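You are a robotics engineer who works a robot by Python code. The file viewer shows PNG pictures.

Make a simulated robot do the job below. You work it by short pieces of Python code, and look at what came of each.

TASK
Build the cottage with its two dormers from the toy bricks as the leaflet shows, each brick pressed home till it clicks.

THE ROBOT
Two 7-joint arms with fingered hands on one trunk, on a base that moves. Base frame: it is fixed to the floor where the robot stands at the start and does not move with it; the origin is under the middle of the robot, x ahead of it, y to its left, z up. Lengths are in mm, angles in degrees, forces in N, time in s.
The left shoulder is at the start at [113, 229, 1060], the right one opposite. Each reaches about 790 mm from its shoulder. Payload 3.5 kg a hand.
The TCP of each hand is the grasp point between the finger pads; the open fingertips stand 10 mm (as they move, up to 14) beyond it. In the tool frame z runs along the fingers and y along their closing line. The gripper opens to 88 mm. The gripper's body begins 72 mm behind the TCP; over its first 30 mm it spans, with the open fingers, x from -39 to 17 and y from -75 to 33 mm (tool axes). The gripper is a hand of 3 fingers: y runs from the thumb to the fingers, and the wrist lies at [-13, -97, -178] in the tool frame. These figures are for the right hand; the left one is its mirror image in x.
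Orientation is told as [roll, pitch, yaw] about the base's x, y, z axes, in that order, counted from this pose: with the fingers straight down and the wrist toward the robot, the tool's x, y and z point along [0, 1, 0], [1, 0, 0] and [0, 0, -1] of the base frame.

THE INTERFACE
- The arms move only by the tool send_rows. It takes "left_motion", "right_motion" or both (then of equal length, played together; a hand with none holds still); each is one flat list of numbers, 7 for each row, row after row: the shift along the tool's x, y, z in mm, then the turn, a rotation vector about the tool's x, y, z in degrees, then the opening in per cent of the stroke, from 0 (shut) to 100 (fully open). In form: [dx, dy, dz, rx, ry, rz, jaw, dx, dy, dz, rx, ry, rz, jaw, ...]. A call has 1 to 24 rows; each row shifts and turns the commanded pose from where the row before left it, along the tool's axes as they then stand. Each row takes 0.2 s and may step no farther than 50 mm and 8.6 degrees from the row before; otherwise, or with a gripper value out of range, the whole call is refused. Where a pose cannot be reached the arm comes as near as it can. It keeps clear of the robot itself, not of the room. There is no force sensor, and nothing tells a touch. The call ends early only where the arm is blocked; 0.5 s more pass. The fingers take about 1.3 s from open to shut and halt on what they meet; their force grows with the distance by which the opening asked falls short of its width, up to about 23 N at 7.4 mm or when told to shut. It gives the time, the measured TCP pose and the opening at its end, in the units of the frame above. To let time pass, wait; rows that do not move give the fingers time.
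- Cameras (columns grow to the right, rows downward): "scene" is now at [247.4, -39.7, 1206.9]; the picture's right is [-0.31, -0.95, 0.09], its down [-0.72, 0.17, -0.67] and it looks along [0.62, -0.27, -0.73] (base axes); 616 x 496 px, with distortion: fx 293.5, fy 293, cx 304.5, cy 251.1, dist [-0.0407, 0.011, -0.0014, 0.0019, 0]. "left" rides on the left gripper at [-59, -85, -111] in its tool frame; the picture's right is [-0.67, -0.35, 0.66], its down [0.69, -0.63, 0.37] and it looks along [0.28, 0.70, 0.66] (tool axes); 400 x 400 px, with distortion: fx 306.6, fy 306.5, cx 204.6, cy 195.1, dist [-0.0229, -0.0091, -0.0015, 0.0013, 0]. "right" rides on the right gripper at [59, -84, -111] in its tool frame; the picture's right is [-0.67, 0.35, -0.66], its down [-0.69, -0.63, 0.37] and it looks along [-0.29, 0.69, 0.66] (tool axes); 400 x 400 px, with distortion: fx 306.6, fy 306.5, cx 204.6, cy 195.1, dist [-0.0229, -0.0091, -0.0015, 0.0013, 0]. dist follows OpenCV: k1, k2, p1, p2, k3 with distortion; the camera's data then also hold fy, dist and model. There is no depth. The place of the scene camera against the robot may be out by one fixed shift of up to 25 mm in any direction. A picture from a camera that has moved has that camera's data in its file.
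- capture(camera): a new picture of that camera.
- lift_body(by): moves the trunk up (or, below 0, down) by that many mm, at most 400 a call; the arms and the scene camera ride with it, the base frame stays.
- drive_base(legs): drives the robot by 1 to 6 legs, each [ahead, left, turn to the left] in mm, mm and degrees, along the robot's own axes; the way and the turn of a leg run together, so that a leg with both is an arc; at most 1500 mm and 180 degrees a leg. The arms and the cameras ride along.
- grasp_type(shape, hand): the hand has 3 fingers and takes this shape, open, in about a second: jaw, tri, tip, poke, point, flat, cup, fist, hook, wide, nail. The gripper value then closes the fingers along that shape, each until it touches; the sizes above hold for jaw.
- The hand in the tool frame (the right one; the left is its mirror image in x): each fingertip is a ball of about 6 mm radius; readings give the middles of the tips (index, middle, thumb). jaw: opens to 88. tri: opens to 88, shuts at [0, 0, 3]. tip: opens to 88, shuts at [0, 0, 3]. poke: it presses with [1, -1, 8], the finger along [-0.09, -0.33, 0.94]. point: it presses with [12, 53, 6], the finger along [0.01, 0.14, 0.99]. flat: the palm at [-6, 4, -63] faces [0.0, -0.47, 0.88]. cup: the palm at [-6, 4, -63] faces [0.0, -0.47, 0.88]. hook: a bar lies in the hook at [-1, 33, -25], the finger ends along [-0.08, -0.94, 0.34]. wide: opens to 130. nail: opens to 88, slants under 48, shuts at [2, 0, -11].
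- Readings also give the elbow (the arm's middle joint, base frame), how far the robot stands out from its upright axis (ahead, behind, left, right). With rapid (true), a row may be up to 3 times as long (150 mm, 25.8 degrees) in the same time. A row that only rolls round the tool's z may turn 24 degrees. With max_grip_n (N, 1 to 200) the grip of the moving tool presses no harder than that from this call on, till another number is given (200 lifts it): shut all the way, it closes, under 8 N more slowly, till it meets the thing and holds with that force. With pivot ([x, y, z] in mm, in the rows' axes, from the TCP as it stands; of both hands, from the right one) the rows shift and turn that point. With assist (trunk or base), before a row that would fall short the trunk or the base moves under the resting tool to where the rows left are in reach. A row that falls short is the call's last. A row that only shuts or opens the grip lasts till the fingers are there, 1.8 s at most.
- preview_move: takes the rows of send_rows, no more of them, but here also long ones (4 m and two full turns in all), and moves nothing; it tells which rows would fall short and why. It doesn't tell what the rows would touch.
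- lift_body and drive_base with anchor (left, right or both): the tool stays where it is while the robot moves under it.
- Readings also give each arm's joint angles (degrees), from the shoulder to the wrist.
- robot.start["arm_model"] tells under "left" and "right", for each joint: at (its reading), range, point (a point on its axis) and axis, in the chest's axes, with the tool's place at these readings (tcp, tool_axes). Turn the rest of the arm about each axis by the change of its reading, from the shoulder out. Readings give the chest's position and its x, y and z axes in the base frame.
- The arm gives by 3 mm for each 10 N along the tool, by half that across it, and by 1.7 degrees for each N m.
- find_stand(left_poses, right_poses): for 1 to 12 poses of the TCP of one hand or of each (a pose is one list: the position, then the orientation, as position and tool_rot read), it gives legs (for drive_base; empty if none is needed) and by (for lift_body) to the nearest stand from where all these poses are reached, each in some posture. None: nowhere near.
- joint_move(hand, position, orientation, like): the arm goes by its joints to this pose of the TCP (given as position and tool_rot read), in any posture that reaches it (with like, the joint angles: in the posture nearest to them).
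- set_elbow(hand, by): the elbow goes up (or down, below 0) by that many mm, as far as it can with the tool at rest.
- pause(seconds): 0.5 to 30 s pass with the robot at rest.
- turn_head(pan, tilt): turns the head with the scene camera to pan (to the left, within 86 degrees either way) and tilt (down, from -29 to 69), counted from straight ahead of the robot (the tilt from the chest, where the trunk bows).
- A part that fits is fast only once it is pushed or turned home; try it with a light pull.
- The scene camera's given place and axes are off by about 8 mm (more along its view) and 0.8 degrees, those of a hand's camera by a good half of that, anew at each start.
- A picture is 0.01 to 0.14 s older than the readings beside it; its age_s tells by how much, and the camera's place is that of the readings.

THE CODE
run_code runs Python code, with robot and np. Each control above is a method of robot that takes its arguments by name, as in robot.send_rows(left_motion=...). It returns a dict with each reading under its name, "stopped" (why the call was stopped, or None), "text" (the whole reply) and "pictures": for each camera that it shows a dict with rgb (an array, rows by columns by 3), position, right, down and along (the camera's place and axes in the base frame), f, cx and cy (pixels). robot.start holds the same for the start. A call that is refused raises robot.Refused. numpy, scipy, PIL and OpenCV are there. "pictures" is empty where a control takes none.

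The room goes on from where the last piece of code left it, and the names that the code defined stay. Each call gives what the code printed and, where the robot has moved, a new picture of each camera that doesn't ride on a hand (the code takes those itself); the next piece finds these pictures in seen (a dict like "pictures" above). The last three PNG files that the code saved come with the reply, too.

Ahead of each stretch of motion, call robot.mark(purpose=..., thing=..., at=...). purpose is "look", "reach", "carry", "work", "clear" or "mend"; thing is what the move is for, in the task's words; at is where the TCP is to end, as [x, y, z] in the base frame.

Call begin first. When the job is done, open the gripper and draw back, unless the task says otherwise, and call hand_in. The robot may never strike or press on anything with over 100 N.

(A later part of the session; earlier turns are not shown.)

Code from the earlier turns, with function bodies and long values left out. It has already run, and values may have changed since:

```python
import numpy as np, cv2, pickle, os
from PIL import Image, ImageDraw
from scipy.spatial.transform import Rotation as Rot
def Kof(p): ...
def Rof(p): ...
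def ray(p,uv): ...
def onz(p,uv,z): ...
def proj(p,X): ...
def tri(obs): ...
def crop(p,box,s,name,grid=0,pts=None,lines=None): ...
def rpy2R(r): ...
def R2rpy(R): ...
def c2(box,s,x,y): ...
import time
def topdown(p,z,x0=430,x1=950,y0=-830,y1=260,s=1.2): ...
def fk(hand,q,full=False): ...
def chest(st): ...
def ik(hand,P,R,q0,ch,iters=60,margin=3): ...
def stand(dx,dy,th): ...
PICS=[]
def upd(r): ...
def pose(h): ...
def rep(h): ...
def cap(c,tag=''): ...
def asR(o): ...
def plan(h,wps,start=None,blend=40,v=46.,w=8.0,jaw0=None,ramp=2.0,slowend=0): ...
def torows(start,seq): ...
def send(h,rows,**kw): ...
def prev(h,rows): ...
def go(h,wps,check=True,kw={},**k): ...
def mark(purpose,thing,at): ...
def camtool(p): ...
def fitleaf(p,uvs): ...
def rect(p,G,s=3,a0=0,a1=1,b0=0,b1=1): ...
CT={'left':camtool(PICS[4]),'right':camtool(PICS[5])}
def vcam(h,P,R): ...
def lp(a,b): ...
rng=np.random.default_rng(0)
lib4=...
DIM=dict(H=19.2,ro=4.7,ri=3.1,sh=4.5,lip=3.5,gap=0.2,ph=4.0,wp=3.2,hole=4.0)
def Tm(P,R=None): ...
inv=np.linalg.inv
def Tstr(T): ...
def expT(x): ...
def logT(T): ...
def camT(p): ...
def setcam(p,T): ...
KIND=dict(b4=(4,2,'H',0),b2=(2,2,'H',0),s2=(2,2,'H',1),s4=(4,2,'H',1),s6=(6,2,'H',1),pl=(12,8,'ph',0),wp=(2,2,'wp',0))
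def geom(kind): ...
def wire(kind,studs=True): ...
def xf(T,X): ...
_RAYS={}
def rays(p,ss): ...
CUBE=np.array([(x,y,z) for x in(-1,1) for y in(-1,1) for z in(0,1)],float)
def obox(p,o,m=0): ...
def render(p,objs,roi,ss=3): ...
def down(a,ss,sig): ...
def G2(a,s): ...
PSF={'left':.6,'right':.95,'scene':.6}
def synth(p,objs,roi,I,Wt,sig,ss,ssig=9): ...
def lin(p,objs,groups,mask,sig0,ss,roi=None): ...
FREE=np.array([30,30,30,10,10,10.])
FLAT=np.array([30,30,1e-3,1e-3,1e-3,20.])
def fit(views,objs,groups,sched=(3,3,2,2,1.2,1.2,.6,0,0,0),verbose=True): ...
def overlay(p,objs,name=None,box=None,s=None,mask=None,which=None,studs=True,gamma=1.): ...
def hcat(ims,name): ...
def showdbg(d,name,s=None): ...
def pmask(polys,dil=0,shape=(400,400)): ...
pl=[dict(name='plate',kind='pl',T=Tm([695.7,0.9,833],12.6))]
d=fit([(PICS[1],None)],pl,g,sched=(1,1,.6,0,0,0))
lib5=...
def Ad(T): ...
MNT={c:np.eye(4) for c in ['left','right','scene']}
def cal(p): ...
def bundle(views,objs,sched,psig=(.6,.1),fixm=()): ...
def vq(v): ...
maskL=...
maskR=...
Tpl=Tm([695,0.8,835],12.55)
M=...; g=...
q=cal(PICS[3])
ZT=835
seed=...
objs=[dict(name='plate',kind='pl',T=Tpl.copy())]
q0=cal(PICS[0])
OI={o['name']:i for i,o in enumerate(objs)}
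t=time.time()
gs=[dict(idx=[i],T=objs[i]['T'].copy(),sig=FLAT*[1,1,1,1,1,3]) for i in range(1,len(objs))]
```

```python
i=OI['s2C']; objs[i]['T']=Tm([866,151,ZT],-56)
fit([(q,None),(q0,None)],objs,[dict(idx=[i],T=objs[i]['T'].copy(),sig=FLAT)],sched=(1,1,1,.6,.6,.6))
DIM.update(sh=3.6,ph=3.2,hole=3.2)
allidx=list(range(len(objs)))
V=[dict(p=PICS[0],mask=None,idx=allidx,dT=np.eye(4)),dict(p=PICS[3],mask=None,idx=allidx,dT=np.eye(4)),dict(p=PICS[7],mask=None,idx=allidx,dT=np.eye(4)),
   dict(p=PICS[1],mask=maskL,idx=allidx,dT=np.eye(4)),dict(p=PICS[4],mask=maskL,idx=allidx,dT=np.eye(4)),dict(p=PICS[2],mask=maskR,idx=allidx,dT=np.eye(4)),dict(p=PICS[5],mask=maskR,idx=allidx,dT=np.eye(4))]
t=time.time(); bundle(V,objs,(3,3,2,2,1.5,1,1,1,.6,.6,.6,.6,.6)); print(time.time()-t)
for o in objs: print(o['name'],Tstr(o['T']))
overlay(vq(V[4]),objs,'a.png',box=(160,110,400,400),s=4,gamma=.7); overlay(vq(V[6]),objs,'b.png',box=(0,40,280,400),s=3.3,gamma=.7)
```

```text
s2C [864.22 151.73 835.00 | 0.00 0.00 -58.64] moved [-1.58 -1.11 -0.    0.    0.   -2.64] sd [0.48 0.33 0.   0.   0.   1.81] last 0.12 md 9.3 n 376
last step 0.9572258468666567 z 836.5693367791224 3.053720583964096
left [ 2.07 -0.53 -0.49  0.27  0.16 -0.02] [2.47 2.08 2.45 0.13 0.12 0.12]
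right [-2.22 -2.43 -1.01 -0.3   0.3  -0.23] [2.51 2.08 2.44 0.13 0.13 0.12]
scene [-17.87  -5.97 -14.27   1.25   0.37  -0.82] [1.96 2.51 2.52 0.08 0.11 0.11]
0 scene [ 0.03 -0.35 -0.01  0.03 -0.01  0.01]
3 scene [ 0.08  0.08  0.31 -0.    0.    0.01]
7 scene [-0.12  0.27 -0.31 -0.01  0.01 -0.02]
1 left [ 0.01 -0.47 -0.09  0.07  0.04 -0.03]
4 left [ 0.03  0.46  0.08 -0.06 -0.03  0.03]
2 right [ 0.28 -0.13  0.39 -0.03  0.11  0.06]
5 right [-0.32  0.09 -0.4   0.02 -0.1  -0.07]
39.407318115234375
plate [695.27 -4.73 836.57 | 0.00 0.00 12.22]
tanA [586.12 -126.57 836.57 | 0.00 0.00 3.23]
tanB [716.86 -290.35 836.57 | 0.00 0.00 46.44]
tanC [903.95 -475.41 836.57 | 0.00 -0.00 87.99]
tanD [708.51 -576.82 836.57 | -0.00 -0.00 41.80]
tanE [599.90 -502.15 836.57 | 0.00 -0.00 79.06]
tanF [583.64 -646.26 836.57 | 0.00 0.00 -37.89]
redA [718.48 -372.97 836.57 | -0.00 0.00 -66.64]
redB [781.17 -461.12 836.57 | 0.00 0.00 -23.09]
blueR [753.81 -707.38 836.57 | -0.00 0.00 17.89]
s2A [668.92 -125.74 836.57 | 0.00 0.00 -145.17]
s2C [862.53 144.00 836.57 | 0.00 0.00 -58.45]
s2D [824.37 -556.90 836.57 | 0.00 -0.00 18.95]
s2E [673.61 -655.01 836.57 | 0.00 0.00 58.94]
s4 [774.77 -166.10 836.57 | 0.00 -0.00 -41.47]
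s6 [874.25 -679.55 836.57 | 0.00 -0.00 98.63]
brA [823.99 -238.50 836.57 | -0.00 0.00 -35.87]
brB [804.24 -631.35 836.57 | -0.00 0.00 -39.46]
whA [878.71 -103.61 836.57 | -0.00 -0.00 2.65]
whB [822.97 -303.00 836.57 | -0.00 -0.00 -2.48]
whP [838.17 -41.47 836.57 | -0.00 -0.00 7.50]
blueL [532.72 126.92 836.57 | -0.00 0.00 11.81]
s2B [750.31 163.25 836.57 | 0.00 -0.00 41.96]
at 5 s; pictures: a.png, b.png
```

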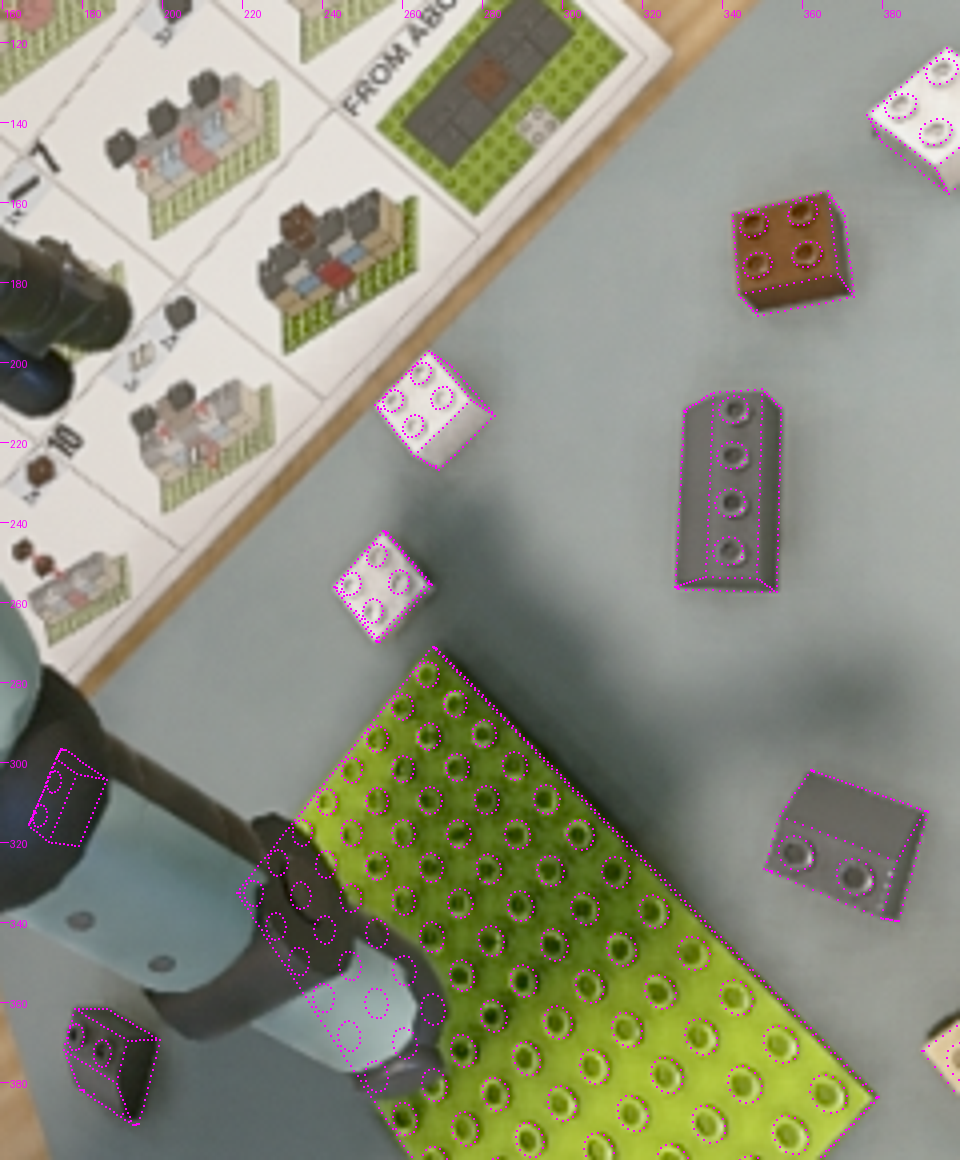

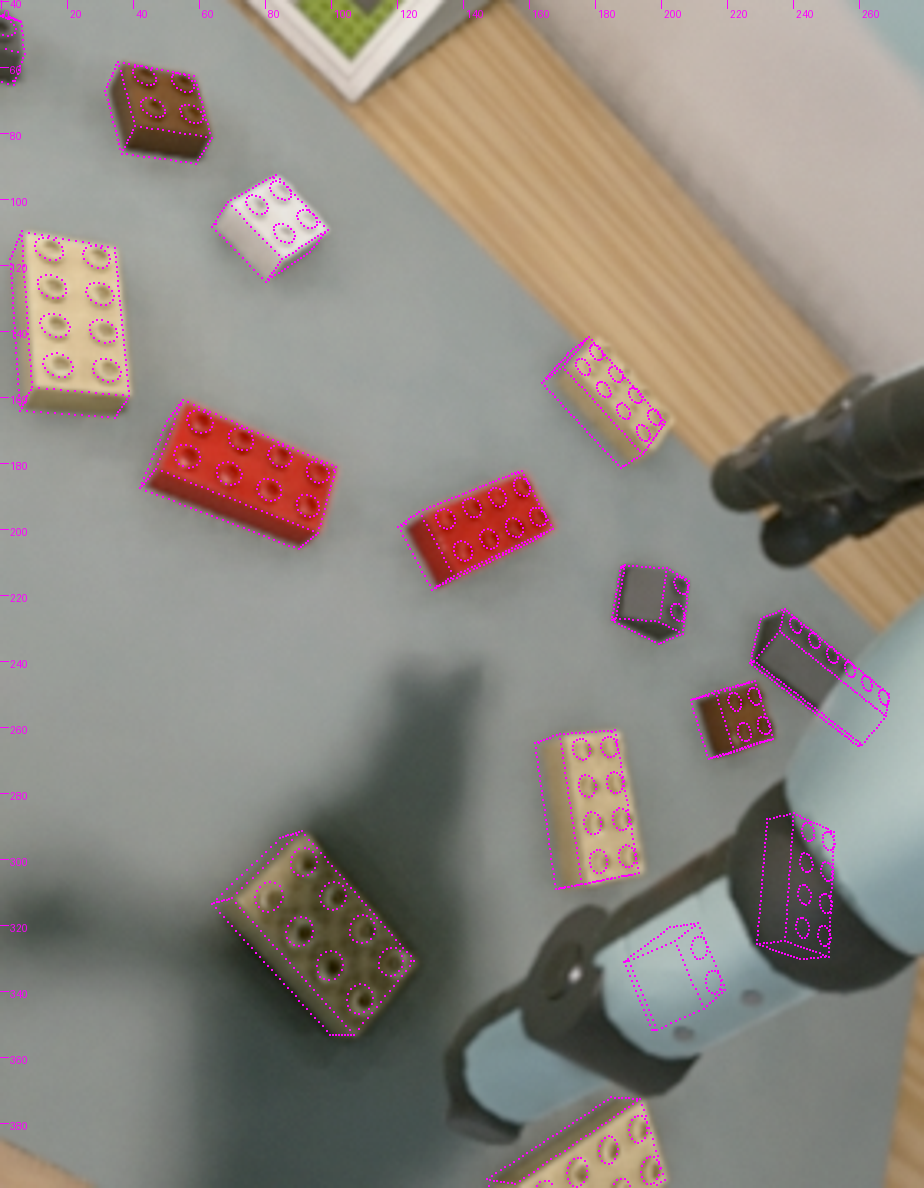

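```python
bundle(V,objs,(.6,.6,.6,.6,0,0,0,0))
CTN={}
for h in ['left','right']:
    t_=[camtool(p) for p in PICS if p['cam']==h]; CTN[h]=Tm(CT[h][0],Rot.from_matrix([x[1] for x in t_]).mean().as_matrix())
def toolcam(p):  # camera expressed in tool frame
    return setcam(p,CTN[p['cam']]@MNT[p['cam']])
def balls(q,C,r=6):
    out=[]
    for c in C:
        c=np.array(c,float); d=c-q['position']; d/=np.linalg.norm(d); a=np.cross(d,[0,0,1.]); a/=np.linalg.norm(a); b=np.cross(d,a); t=np.linspace(0,2*np.pi,30)
        out.append(proj(q,c+r*(np.cos(t)[:,None]*a+np.sin(t)[:,None]*b)))
    return out
ims=[]
for p,bx in [(PICS[5],[(200,160,280,230),(120,330,200,400)]),(PICS[4],[(130,160,210,230),(210,330,290,400)])]:
    Ls=balls(toolcam(p),p['st'][p['cam']+'_fingertips'])
    for b in bx: ims.append(crop(((p['rgb']/255.)**.6*255).astype(np.uint8),b,4.3,None,lines=Ls,grid=20))
hcat(ims,'a.png')
ims=[]
for v,h,b in [(V[1],'right',(525,110,595,180)),(V[1],'left',(165,60,245,145)),(V[2],'left',(35,100,135,190))]:
    p=v['p']; Tt=Tm(p['st'][h+'_position'],rpy2R(p['st'][h+'_tool_rot'])); ims.append(crop(p,b,5,None,lines=balls(vq(v),xf(Tt,p['st'][h+'_fingertips'])),grid=20))
hcat(ims,'b.png')
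```

```text
last step 0.39499049033767414 z 836.2496433909761 3.0327475664750874
left [ 2.49 -1.14 -0.69  0.3   0.23 -0.12] [2.43 2.04 2.43 0.11 0.1  0.11]
right [-1.67 -1.99 -0.62 -0.36  0.36 -0.27] [2.47 2.04 2.42 0.12 0.11 0.11]
scene [-16.8   -5.83 -14.12   1.31   0.42  -0.89] [1.93 2.48 2.51 0.07 0.1  0.1 ]
0 scene [-0.02 -0.39 -0.05 -0.01 -0.    0.02]
3 scene [ 0.11  0.06  0.33  0.01 -0.   -0.  ]
7 scene [-0.11  0.33 -0.29  0.01  0.01 -0.03]
1 left [-0.08 -0.53 -0.13  0.05  0.06 -0.01]
4 left [ 0.12  0.51  0.11 -0.04 -0.05  0.  ]
2 right [ 0.29 -0.07  0.45 -0.03  0.11  0.07]
5 right [-0.32  0.03 -0.46  0.02 -0.1  -0.08]
at 5 s; pictures: a.png, b.png
```

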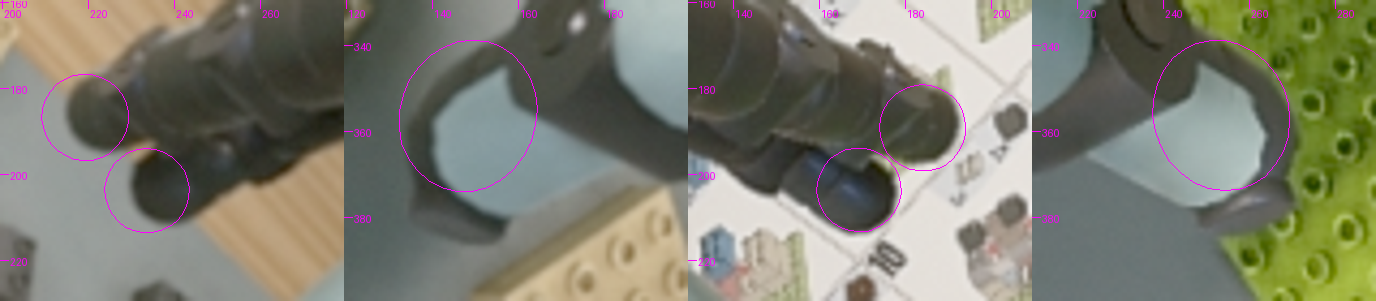

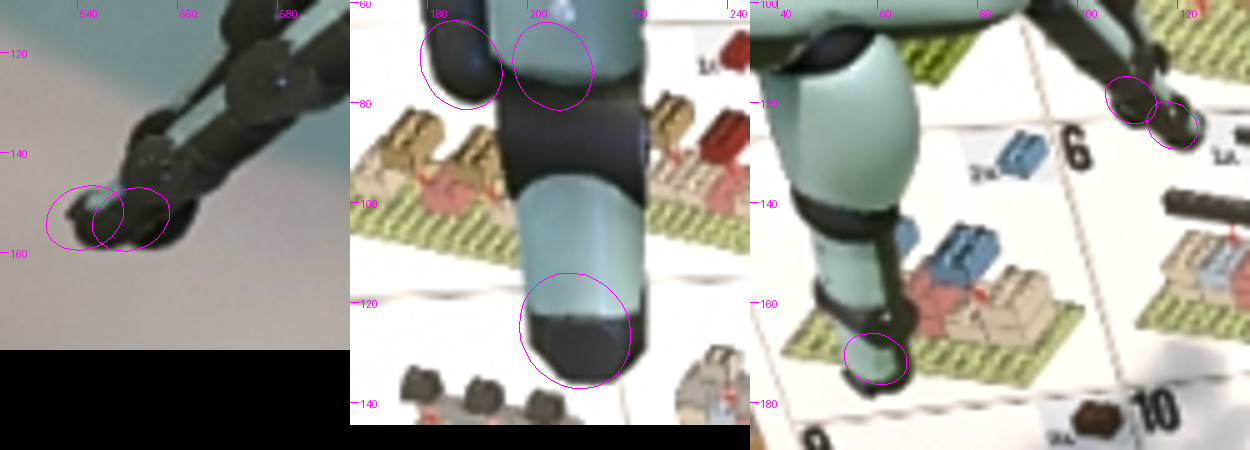

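```python
src=open('lib5.py').read()
src=src.replace("        for vi,v in enumerate(views):\n            c=v['p']['cam']","""        for c,Xt,uv,s in TIPOBS:
            ci=cams.index(c); p_=PICS[4 if c=='left' else 5]; f_=lambda d: proj(setcam(p_,CTN[c]@MNT[c]@expT(d)),Xt)[0]
            r0=f_(np.zeros(6)); J=np.array([(f_(np.eye(6)[k]*.01)-r0)/.01 for k in range(6)]).T
            A[6*ci:6*ci+6,6*ci:6*ci+6]+=J.T@J/s**2; b[6*ci:6*ci+6]+=J.T@(np.array(uv)-r0)/s**2
        for vi,v in enumerate(views):
            c=v['p']['cam']""",1)
open('lib5.py','w').write(src); _m=dict(MNT); exec(src); MNT.update(_m)
TIPOBS=[('right',[5.4,49.2,1.7],(224,186.5),1.5),('right',[-9.3,49.5,2.9],(239,202.5),1.5),('left',[-4.9,48.6,1.9],(183.5,189),1.5),('left',[8.8,49.8,2.2],(169,204),1.5)]
bundle(V,objs,(.6,.6,.6,0,0,0))
print(Tstr(objs[0]['T']))
Tp=objs[0]['T']; key=xf(Tp,[(u,v,z) for u in(-80,0,80) for v in(-48,16) for z in(3,42)]+[(u,v,3) for u in(-96,96) for v in(-64,64)])
dt=cv2.distanceTransform(np.pad(1-maskL,1),cv2.DIST_L2,3)[1:-1,1:-1]; best=[]
for it in range(30000):
    P=np.array([rng.uniform(560,830),rng.uniform(150,260),rng.uniform(925,1020)]); r=[rng.uniform(-15,15),rng.uniform(-15,15),rng.uniform(-90,10)]
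    R=rpy2R(r); parts=P+np.array([[0,62,9],[0,-57,9],[-59,-85,-111],[-24,30,-60]])@R.T
    if (parts[:,1]-[0,0,25,0]).min()<165: continue
    p=vcam('left',P,R); uv=proj(p,key)
    if uv.min()<0 or uv.max()>398: continue
    if dt[uv[:,1].astype(int),uv[:,0].astype(int)].min()<4: continue
    best.append((np.linalg.norm(p['position']-Tp[:3,3]),P,r))
best.sort(key=lambda x:x[0])
for b in best[:8]: print(int(b[0]),b[1],np.round(b[2]))
```

```text
last step 0.2936832024529096 z 834.3001672395525 1.06192955446744
left [ 2.73 -0.66  1.18  0.34  0.27 -0.05] [0.65 0.64 1.39 0.11 0.1  0.11]
right [-4.39 -1.88  0.61 -0.41  0.44 -0.2 ] [0.69 0.66 1.4  0.12 0.11 0.1 ]
scene [-17.94  -4.69 -12.55   1.32   0.46  -0.82] [0.98 0.74 1.33 0.07 0.1  0.1 ]
0 scene [-0.14 -0.39 -0.06 -0.01 -0.01  0.02]
3 scene [0.18 0.07 0.33 0.01 0.   0.  ]
7 scene [-0.06  0.32 -0.28  0.01  0.01 -0.03]
1 left [-0.04 -0.3  -0.11  0.04  0.06 -0.01]
4 left [ 0.33  0.6   0.15 -0.06 -0.03  0.  ]
2 right [ 0.41 -0.25  0.48 -0.01  0.13  0.07]
5 right [-0.08  0.   -0.5   0.02 -0.08 -0.08]
[696.38 -5.63 834.30 | 0.00 0.00 12.20]
369 [623.44 213.08 931.32] [ -7.  -8. -43.]
374 [623.55 212.77 934.85] [-12.  -9. -41.]
374 [617.95 209.59 948.16] [-13.   6. -43.]
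377 [634.23 217.01 933.28] [-14. -12. -44.]
380 [715.72 224.88 949.39] [-10.  -0. -68.]
380 [750.29 228.72 934.23] [  1.  -6. -84.]
381 [748.32 227.5  938.4 ] [ -3.  -9. -79.]
384 [703.   229.81 937.48] [-10.  -9. -68.]
at 5 s; pictures: none, as the robot has not moved
```

```python
def cap2(c,tag=''):
    robot.capture(camera=c); return cap(c,tag)
def yawof(T): return np.degrees(np.arctan2(T[1,0],T[0,0]))
ZT=objs[0]['T'][2,3]
P=[625,212,942]
mark('clear','leaflet',P)
go('left',[(P,[-5,-5,-43],100)])
Tb=objs[OI['tanE']]['T']; yw=yawof(Tb)-90; P=Tb[:3,3]+[0,0,15.5+40]
mark('reach','tan brick',Tb[:3,3]+[0,0,15.5])
go('right',[(P+[0,0,50],[0,0,yw],66),(P,None,66)])
pr=cap2('right','hover tanE'); pL=cap2('left','park'); pS=cap2('scene')
print(camtool(pr)[0])
hcat([overlay(cal(pr),objs,box=(0,0,400,400),s=2),overlay(cal(pL),objs,box=(0,0,400,400),s=2)],'a.png')
```

```text
9 rows; err [ 2.1  0.7 -0.6]
left t 7.4 P [627.1, 212.7, 941.4] rot [-5.2, -5.1, -42.9] w 87.6 tips [[-4.9, 48.6, 1.9], [8.8, 49.8, 2.2], [0.0, -50.0, 1.0]] q [76.5, 124.4, -62.6, 127.7, 149.0, -46.9, -18.8] stopped None
8 rows; err [-0.63 -0.69 -1.5 ]
right t 10.1 P [600.0, -505.4, 888.3] rot [-0.1, 0.1, -11.2] w 60.0 tips [[5.2, 34.7, 2.8], [-8.6, 34.3, 3.7], [-0.4, -36.2, 2.5]] q [70.9, 133.7, -67.5, 142.9, 82.3, -46.5, 75.2] stopped None
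[  59.69  -84.94 -111.56]
at 10 s; pictures: scene, a.png
```

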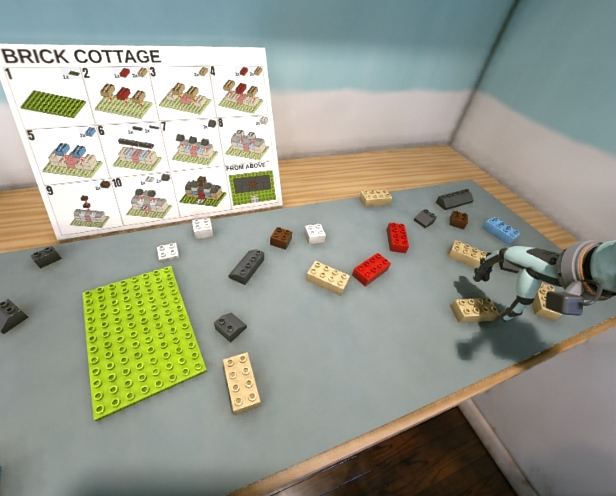

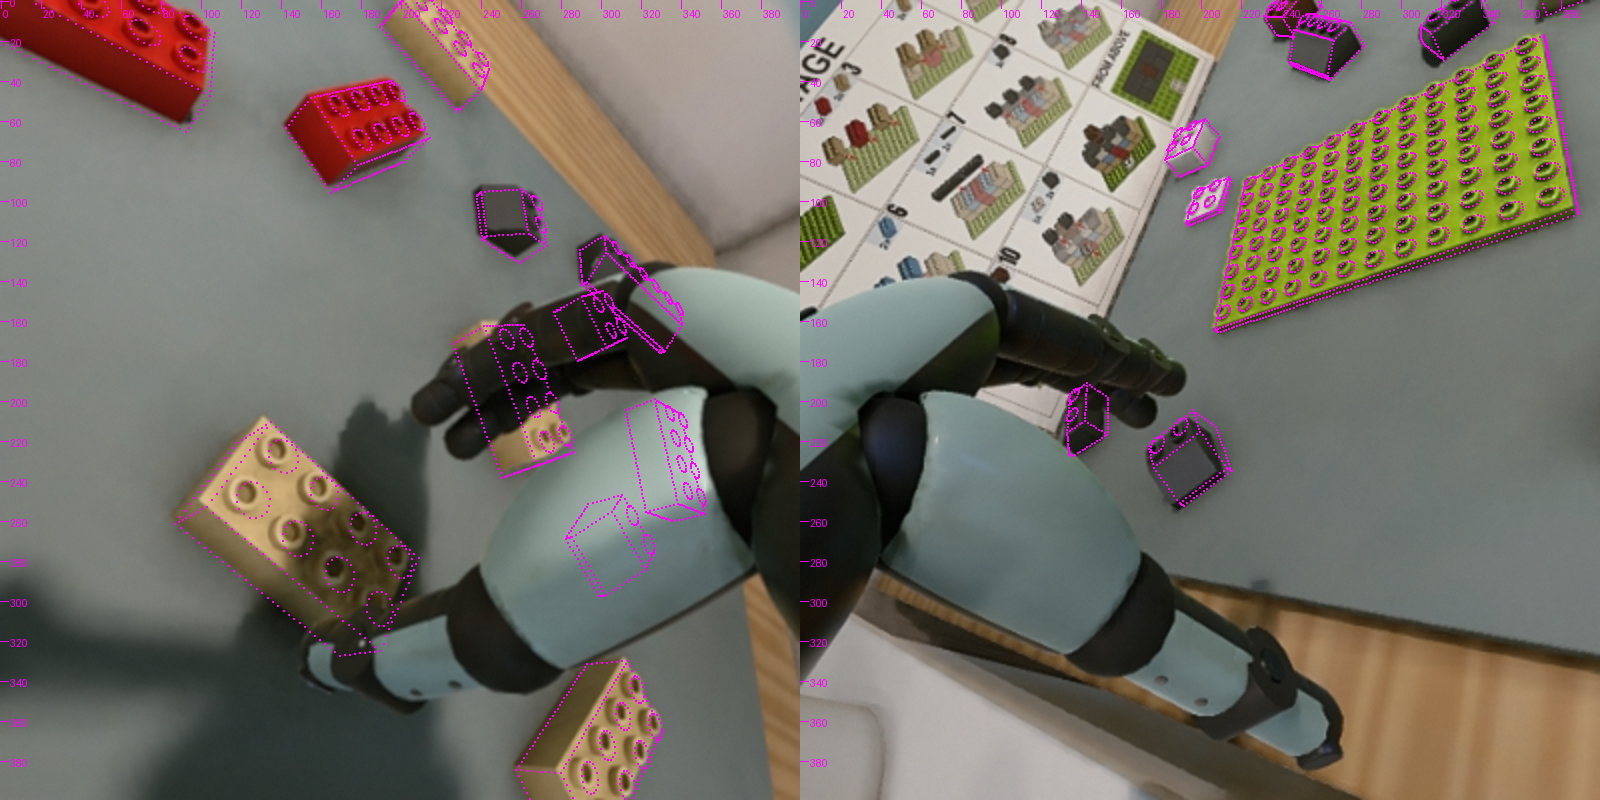

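```python
lib6 = r'''
def handmask(p,dil=2,extra=()):
    h=p['cam']; q=toolcam(p); tips=np.array(p['st'][h+'_fingertips'],float); sx=1 if h=='right' else -1
    qr=setcam(PICS[5],CTN['right']@MNT['right']); m=np.zeros((400,400),np.uint8)
    def at(uv,y):  # tool point of a right-picture pixel, at tool x=y
        d=ray(qr,uv)[0]; X=qr['position']+d*(y-qr['position'][0])/d[0]; return X*[sx,1,1]
    def hull(CR):
        pts=np.vstack([balls(q,[c],r)[0] for c,r in CR]); cv2.fillConvexPoly(m,cv2.convexHull(np.round(pts).astype(np.int32)),1)
    for i,(base,x) in enumerate([((330,157),8),((335,178),-8)]):
        B=at(base,x); T=tips[i]; d=(T-B)/np.linalg.norm(T-B); n=np.array([0,d[2],-d[1]]); Lg=np.linalg.norm(T-B); bend=np.sqrt(max(FL**2-Lg**2,4))/2
        M1=B+(T-B)*.55+n*bend*.9; M2=B+(T-B)*.8+n*bend*.55
        hull([(B,9),(M1,8)]); hull([(M1,8),(M2,7.3)]); hull([(M2,7.3),(T,6.3)])
    T=tips[2]; B=np.array([T[0]*.5,-38+(T[1]+36)*.55,-42]); M=T+(B-T)*.4
    hull([(T+[0,-1,1],7.5),(M+[0,-1.5,0],8.5)]); hull([(M+[0,-1.5,0],8.5),(B,9.5)])
    B2=np.array([0,-32+(T[1]+36)*.3,-66]); hull([(B,9.5),(B2,16)])
    st=[at(uv,5) for uv in [(400,146),(345,132),(322,130),(312,140),(316,180),(330,192),(400,340),(385,300),(300,330),(300,210)]]
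    cv2.fillConvexPoly(m,cv2.convexHull(np.round(proj(q,st)).astype(np.int32)),1)
    if h=='left': m[130:360,:12]=1
    else: m[140:345,390:]=1
    for e in extra: cv2.fillPoly(m,[np.array(e,np.int32)],1)
    return cv2.dilate(m,np.ones((2*dil+1,2*dil+1),np.uint8))
FL=66
'''
open('lib6.py','w').write(lib6); exec(lib6)
qr=setcam(PICS[5],CTN['right']@MNT['right']); d=ray(qr,(330,157))[0]; print(qr['position']+d*(8-qr['position'][0])/d[0])
hcat([overlay(p_,[],box=(0,0,400,400),s=1.5,mask=handmask(p_),gamma=.7) for p_ in [pr,PICS[5],pL]],'a.png')
crop(pS,(440,230,616,350),6,'b.png')
```

```text
[  8.    20.12 -69.57]
at 10 s; pictures: a.png, b.png
```

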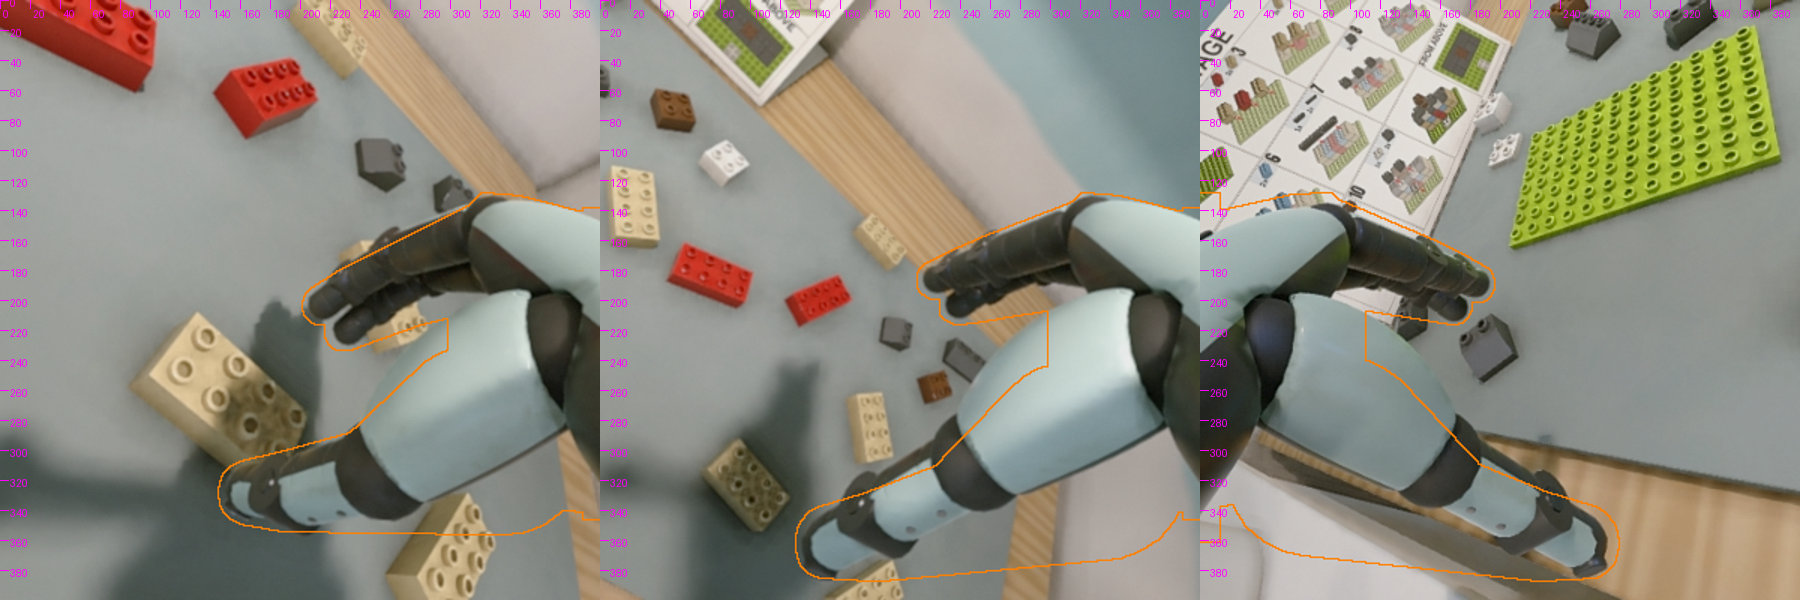

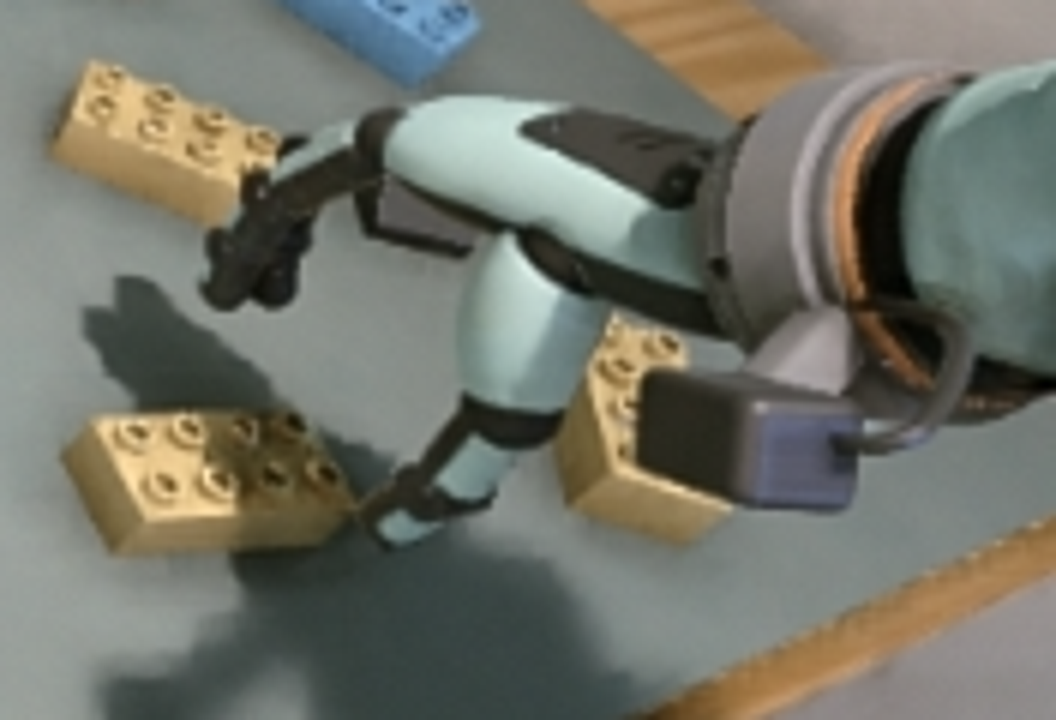

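```python
src=open('lib6.py').read()
src=src.replace("    if h=='left': m[130","""    dv=(T[1]+36)*-.62; th=[at((u,v+dv*k),5) for u,v,k in [(350,190,0),(300,205,.3),(255,238,.6),(234,278,1),(225,335,1),(280,350,1),(400,300,0)]]
    cv2.fillConvexPoly(m,cv2.convexHull(np.round(proj(q,th)).astype(np.int32)),1)
    if h=='left': m[130""").replace('FL=66','FL=79')
open('lib6.py','w').write(src); exec(src)
def nv(p,idx=None,**k): return dict(p=p,mask=handmask(p) if p['cam']!='scene' else None,idx=allidx if idx is None else idx,dT=np.eye(4),**k)
V+= [nv(pr,[OI[k] for k in ['tanE','tanF','redA','redB','s2D','tanC']]),nv(pL,[OI[k] for k in ['plate','s2B','s4','s2A','whP']])]
TIPOBS+=[('right',[5.2,34.7,2.8],(215,201.5),1.5),('right',[-8.6,34.3,3.7],(231,219.5),1.5)]
bundle(V,objs,(2,2,1.5,1,1,.6,.6,.6,0,0,0))
def cost(v,idx):
    q=vq(v); o=lin(q,objs,[(idx,objs[idx[0]]['T'])],v['mask'],0,3); roi,I,pred,Wt=o[1]; r=np.linalg.norm(I-pred,axis=-1); return (np.log1p((r/15)**2)*Wt).sum()
import copy
base=copy.deepcopy(objs); D0=dict(DIM)
def trial(v,idx,key,val):
    DIM.update(D0); DIM[key]=val; ob=copy.deepcopy(base); g=[dict(idx=idx,T=ob[idx[0]]['T'].copy(),sig=[3,3,3,.3,.3,1])]; q=vq(v)
    fit([(q,v['mask'])],ob,g,sched=(0,0,0,0),verbose=False)
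    roi=obox(q,base[idx[0]],8); o=lin(q,ob,[(idx,ob[idx[0]]['T'])],v['mask'],0,3,roi=roi); roi,I,pred,Wt=o[1]; r=np.linalg.norm(I-pred,axis=-1); DIM.update(D0); return (np.log1p((r/15)**2)*Wt).sum()
for key,vals in [('sh',[2.6,3.2,3.8,4.4]),('ro',[4.2,4.5,4.8,5.1]),('ri',[2.6,3,3.4]),('H',[18,18.6,19.2,19.8]),('ph',[2.4,3.2,4,4.8]),('hole',[2,3.2,5])]:
    print(key,vals,[[int(trial(v,[OI[n]],key,x)) for x in vals] for v,n in [(V[-2],'tanE'),(V[-2],'tanF'),(V[-1],'plate'),(V[4],'plate')] if not(key=='H' and n=='plate') and not(key=='ph' and n!='plate')])
print('lip',[[int(trial(v,[OI[n]],'lip',x)) for x in [2,3,4,5,6]] for v,n in [(V[-1],'s2B'),(V[-1],'s4'),(V[-2],'s2D')]])
hcat([overlay(vq(V[-2]),objs,which=[OI['tanE']],s=5),overlay(vq(V[-1]),objs,which=[OI['s2B']],s=8,gamma=.6)],'a.png')
```

```text
last step 0.48938331792654444 z 834.5302915206033 0.7892566758228572
left [ 3.55 -0.02  2.61  0.45  0.09  0.07] [0.61 0.52 0.98 0.08 0.08 0.08]
right [-4.44 -1.78  0.83 -0.41  0.4  -0.06] [0.49 0.45 1.06 0.08 0.08 0.08]
scene [-19.12  -5.28 -12.1    1.31   0.46  -0.73] [0.77 0.63 1.03 0.07 0.08 0.08]
0 scene [-0.16 -0.49 -0.12  0.   -0.02  0.01]
3 scene [0.19 0.09 0.35 0.   0.   0.01]
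7 scene [-0.05  0.39 -0.23  0.01  0.02 -0.02]
1 left [-0.49 -0.51 -0.35  0.02  0.08 -0.05]
4 left [ 0.    0.54 -0.53 -0.07 -0.02 -0.02]
2 right [ 0.43 -0.65  0.4   0.05  0.13  0.06]
5 right [-0.37 -0.44 -0.34  0.08 -0.09 -0.07]
8 right [ 0.51  0.34 -0.07 -0.08  0.03 -0.  ]
9 left [ 1.12  0.5   0.99  0.02 -0.01  0.07]
sh [2.6, 3.2, 3.8, 4.4] [[6909, 6699, 6963, 7588], [1497, 1266, 1042, 1038], [17997, 16222, 15092, 15623], [7434, 7106, 7006, 6928]]
ro [4.2, 4.5, 4.8, 5.1] [[7401, 7084, 6729, 6648], [1199, 1127, 1099, 1172], [16131, 15424, 15396, 16194], [7072, 6971, 7077, 7315]]
ri [2.6, 3, 3.4] [[7158, 6860, 6927], [1151, 1108, 1097], [15701, 15342, 15550], [7157, 7019, 7171]]
H [18, 18.6, 19.2, 19.8] [[6064, 6246, 6826, 7622], [1282, 1141, 1101, 1123]]
ph [2.4, 3.2, 4, 4.8] [[15740, 15318, 15354, 15496], [7149, 7027, 6915, 6839]]
hole [2, 3.2, 5] [[6979, 6826, 6861], [1049, 1101, 1170], [15511, 15318, 15626], [7026, 7027, 7172]]
lip [[812, 781, 718, 616, 503], [1046, 996, 911, 864, 822], [680, 610, 548, 482, 426]]
at 10 s; pictures: a.png
```

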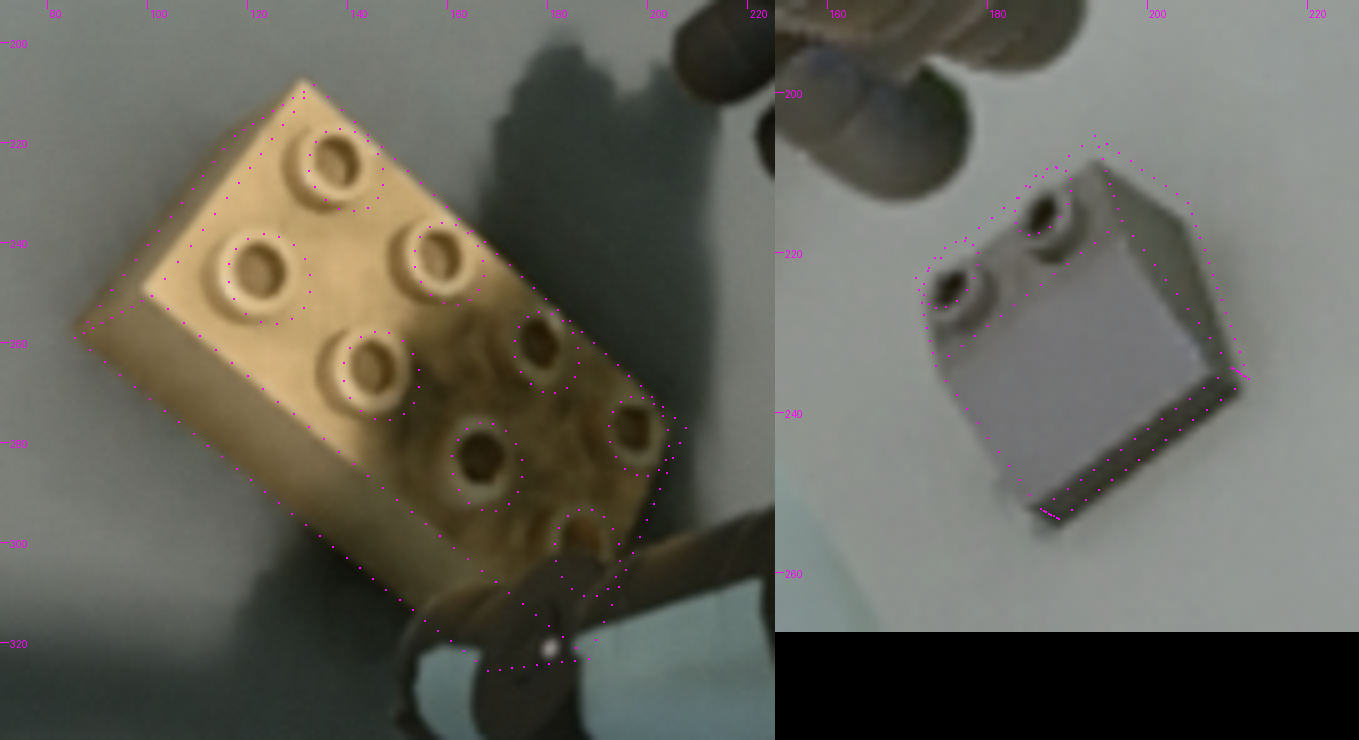

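```python
q=vq(V[-2])
cs=[c2((74,191),5,*a) for a in [(303,79),(142,290),(672,432),(72,328)]]
print(overlay(q,objs,which=[OI['tanE']],s=5).size, obox(q,objs[OI['tanE']],12))
crop(((pr['rgb']/255.)**.6*255).astype(np.uint8),(75,195,215,335),7,'a.png',grid=10)
def trial2(vs,n,**kv):
    DIM.update(D0); DIM.update(kv); ob=copy.deepcopy(base); idx=[OI[n]]; tot=0
    for v in vs:
        ob=copy.deepcopy(base); g=[dict(idx=idx,T=ob[idx[0]]['T'].copy(),sig=[5,5,5,.3,.3,2])]; q=vq(v)
        fit([(q,v['mask'])],ob,g,sched=(1,1,1,.6,.6,.6,0,0,0,0,0),verbose=False)
        DIM.update(D0); roi=obox(q,base[idx[0]],8); DIM.update(kv)
        o=lin(q,ob,[(idx,ob[idx[0]]['T'])],v['mask'],0,3,roi=roi); roi,I,pred,Wt=o[1]; r=np.linalg.norm(I-pred,axis=-1); tot+=(np.log1p((r/15)**2)*Wt).sum()
    DIM.update(D0); return int(tot),g[0]['acc'][:3]
for n,vs in [('tanE',[V[-2]]),('tanF',[V[-2]]),('redB',[V[-2]]),('tanB',[V[6]]),('tanA',[V[1]])]:
    print(n,[(H,)+trial2(vs,n,H=H) for H in [16,17,18,19.2,20]])
for n,vs in [('s2B',[V[-1]]),('s4',[V[-1]]),('s2D',[V[-2]])]:
    for H in [17,18,19.2]: print(n,H,[trial2(vs,n,H=H,lip=l)[0] for l in [4,5,6,7,8]])
```

```text
(775, 740) [71, 192, 226, 340]
tanE [(16, 6088, array([1.49, 0.14, 3.  ])), (17, 6022, array([1.44, 0.04, 1.87])), (18, 5965, array([ 1.33, -0.16,  0.62])), (19.2, 6002, array([ 1.15, -0.49, -1.  ])), (20, 6064, array([ 0.96, -0.8 , -2.18]))]
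tanF [(16, 2703, array([-1.22,  0.89,  2.24])), (17, 1300, array([-2.98,  2.38,  4.56])), (18, 1168, array([-2.52,  2.04,  3.23])), (19.2, 1100, array([-0.85,  0.66,  0.73])), (20, 1141, array([ 0.09, -0.11, -0.78]))]
redB [(16, 1951, array([-2.57, -0.51,  3.47])), (17, 1563, array([-0.76, -0.16,  2.06])), (18, 1303, array([0.89, 0.29, 0.29])), (19.2, 1097, array([ 3.66,  1.02, -2.29])), (20, 1141, array([ 5.44,  1.49, -3.98]))]
tanB [(16, 844, array([-0.58,  0.14,  3.94])), (17, 803, array([-0.51,  0.13,  2.91])), (18, 770, array([-0.25,  0.04,  1.59])), (19.2, 757, array([ 0.09, -0.08, -0.06])), (20, 763, array([ 0.23, -0.14, -1.03]))]
tanA [(16, 1645, array([ 0.99, -0.18,  0.7 ])), (17, 1637, array([ 1.  , -0.18, -0.28])), (18, 1629, array([ 1.01, -0.18, -1.3 ])), (19.2, 1619, array([ 1.03, -0.17, -2.52])), (20, 1620, array([ 1.03, -0.17, -3.31]))]
s2B 17 [513, 445, 376, 413, 511]
s2B 18 [480, 408, 336, 354, 450]
s2B 19.2 [500, 414, 328, 322, 409]
s4 17 [812, 795, 772, 790, 828]
s4 18 [794, 764, 742, 764, 792]
s4 19.2 [833, 799, 778, 787, 808]
s2D 17 [635, 567, 538, 578, 664]
s2D 18 [552, 482, 453, 488, 580]
s2D 19.2 [527, 456, 410, 445, 529]
at 10 s; pictures: a.png
```

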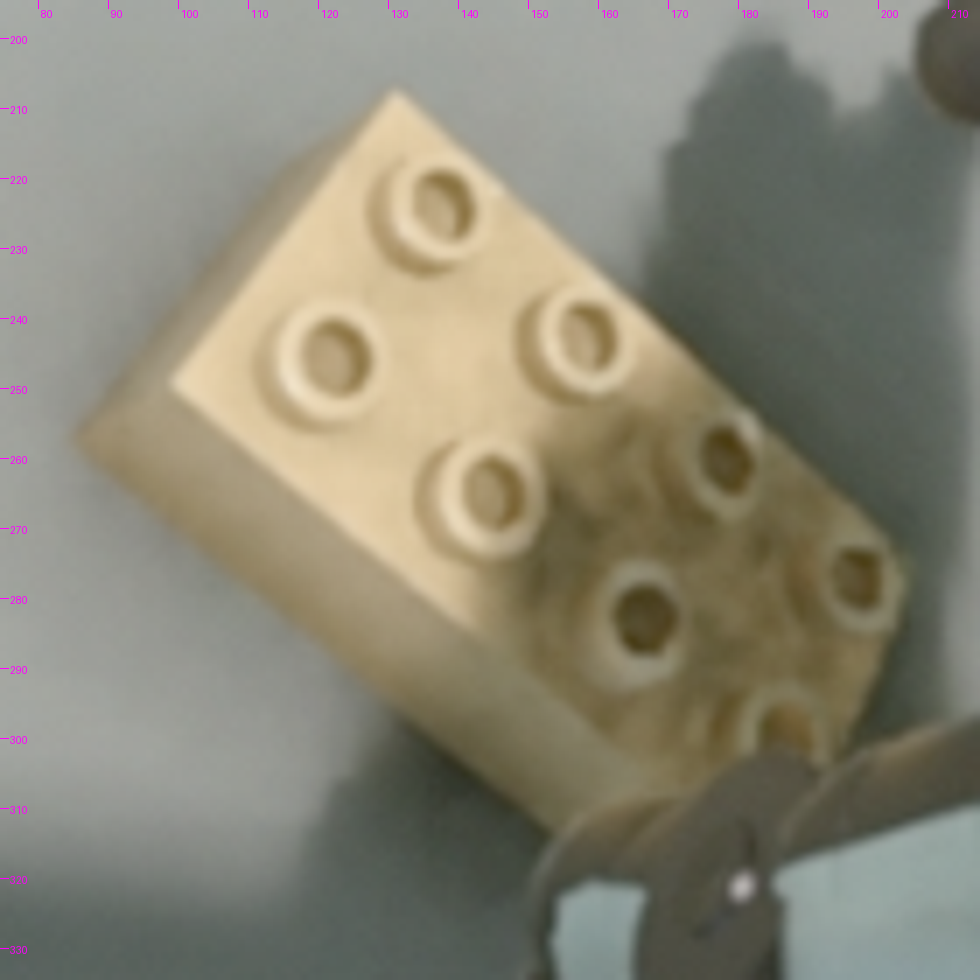

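```python
src=open('lib4.py').read()
src=src.replace("dx*=min(1,5/max(abs(dx).max(),1e-9)); acc[i]+=dx","dx=accel(mem[i],dx,Hs[i]+Pi,sg); dx*=min(1,5/max(abs(dx).max(),1e-9)); mem[i]['X'].append(acc[i].copy()); acc[i]+=dx")
src=src.replace("    acc=[np.zeros(6) for g in groups]\n","    acc=[np.zeros(6) for g in groups]; mem=[dict(X=[]) for g in groups]\n")
src=src.replace("def fit(views","""def accel(m,f,H,sg):
    gain=1.5
    if m.get('sg')==sg and 'f' in m:
        df=f-m['f']; s=m['s']; den=-(s@H@df); k=(s@H@s)/den if den>1e-12 else 4.
        gain=float(np.clip(k,.7,4.))
    m['f']=f.copy(); m['sg']=sg; m['s']=f*gain
    return f*gain
def fit(views""")
src=src.replace("sched=(3,3,2,2,1.2,1.2,.6,0,0,0)","sched=(3,3,3,1.5,1.5,1.5,.6,.6,.6,0,0,0,0,0)")
src=src.replace("max(8,int(np.linalg.norm(np.subtract(A,B))/2))","max(8,int(np.linalg.norm(np.subtract(A,B))/1.2))").replace("t=np.linspace(0,2*np.pi,17)","t=np.linspace(0,2*np.pi,25)").replace("np.full(17,","np.full(25,")
src=src.replace("DIM=dict(H=19.2,ro=4.7,ri=3.1,sh=4.5,lip=3.5,gap=0.2,ph=4.0,wp=3.2,hole=4.0)","DIM=dict(H=19.2,ro=4.7,ri=3.1,sh=4.0,lip=6.4,gap=0.3,ph=4.0,wp=6.4,hole=3.4)")
open('lib4.py','w').write(src); exec(src)
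src=open('lib5.py').read()
src=src.replace("dx=np.linalg.solve(A,b); dx*=","dx=accel(mem,np.linalg.solve(A,b),A,sg); dx*=").replace("    for sg in sched:","    mem={}\n    for sg in sched:")
open('lib5.py','w').write(src); _m=dict(MNT); exec(src); MNT.update(_m)
bundle(V,objs,(1,1,1,1,0,0,0,0,0))
base=copy.deepcopy(objs); D0=dict(DIM)
for key,vals in [('sh',[3.4,4,4.6]),('ph',[3.2,4,4.8,6.4]),('gap',[-.2,.3,.8])]:
    print(key,vals,[[trial2([v],n,**{key:x})[0] for x in vals] for v,n in [(V[-2],'tanE'),(V[-2],'tanF'),(V[-1],'plate'),(V[4],'plate'),(V[1],'plate')] if not(key=='ph' and n!='plate')])
print('wp',[trial2([V[-1],V[4],V[3]],'whP',wp=x)[0] for x in [3.2,4,4.8,6.4,8,9.6]])
hcat([overlay(vq(V[-2]),objs,which=[OI['tanE']],s=5),overlay(vq(V[-1]),objs,which=[OI['s2B']],s=8,gamma=.6)],'a.png')
overlay(vq(V[-1]),objs,'b.png',box=(170,0,400,180),s=5.5)
```

```text
last step 1.1365792315553904 z 833.4234116171053 0.7837096443702246
left [ 3.59 -0.2   2.17  0.38  0.06  0.07] [0.61 0.52 0.97 0.08 0.08 0.08]
right [-3.97 -1.2   1.91 -0.29  0.3  -0.09] [0.49 0.45 1.06 0.08 0.08 0.08]
scene [-18.73  -4.94 -12.19   1.33   0.38  -0.75] [0.76 0.62 1.03 0.07 0.08 0.08]
0 scene [ 0.06 -0.16 -0.42  0.   -0.03  0.  ]
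3 scene [ 0.12 -0.07  0.48  0.01  0.01  0.01]
7 scene [-0.2   0.22 -0.07  0.01  0.03 -0.02]
1 left [-0.42 -0.52 -0.42  0.03  0.06 -0.06]
4 left [ 0.03  0.3  -0.32 -0.06 -0.05 -0.02]
2 right [ 0.3  -0.58  0.51  0.01  0.14  0.05]
5 right [-0.25 -0.36 -0.46  0.05 -0.07 -0.07]
8 right [ 0.7   0.57 -0.05 -0.04  0.02  0.01]
9 left [0.94 0.79 0.83 0.   0.03 0.08]
sh [3.4, 4, 4.6] [[6100, 5964, 6086], [1193, 1032, 1100], [15555, 14920, 15605], [6960, 6889, 6896], [13788, 13620, 13638]]
ph [3.2, 4, 4.8, 6.4] [[15043, 14920, 14792, 14140], [6977, 6889, 6875, 6878], [13740, 13620, 13530, 13558]]
gap [-0.2, 0.3, 0.8] [[6036, 5964, 6021], [1048, 1032, 1054], [15115, 14920, 15045], [6940, 6889, 6957], [13725, 13620, 13587]]
wp [2357, 2358, 2364, 2355, 2357, 2388]
at 10 s; pictures: a.png, b.png
```

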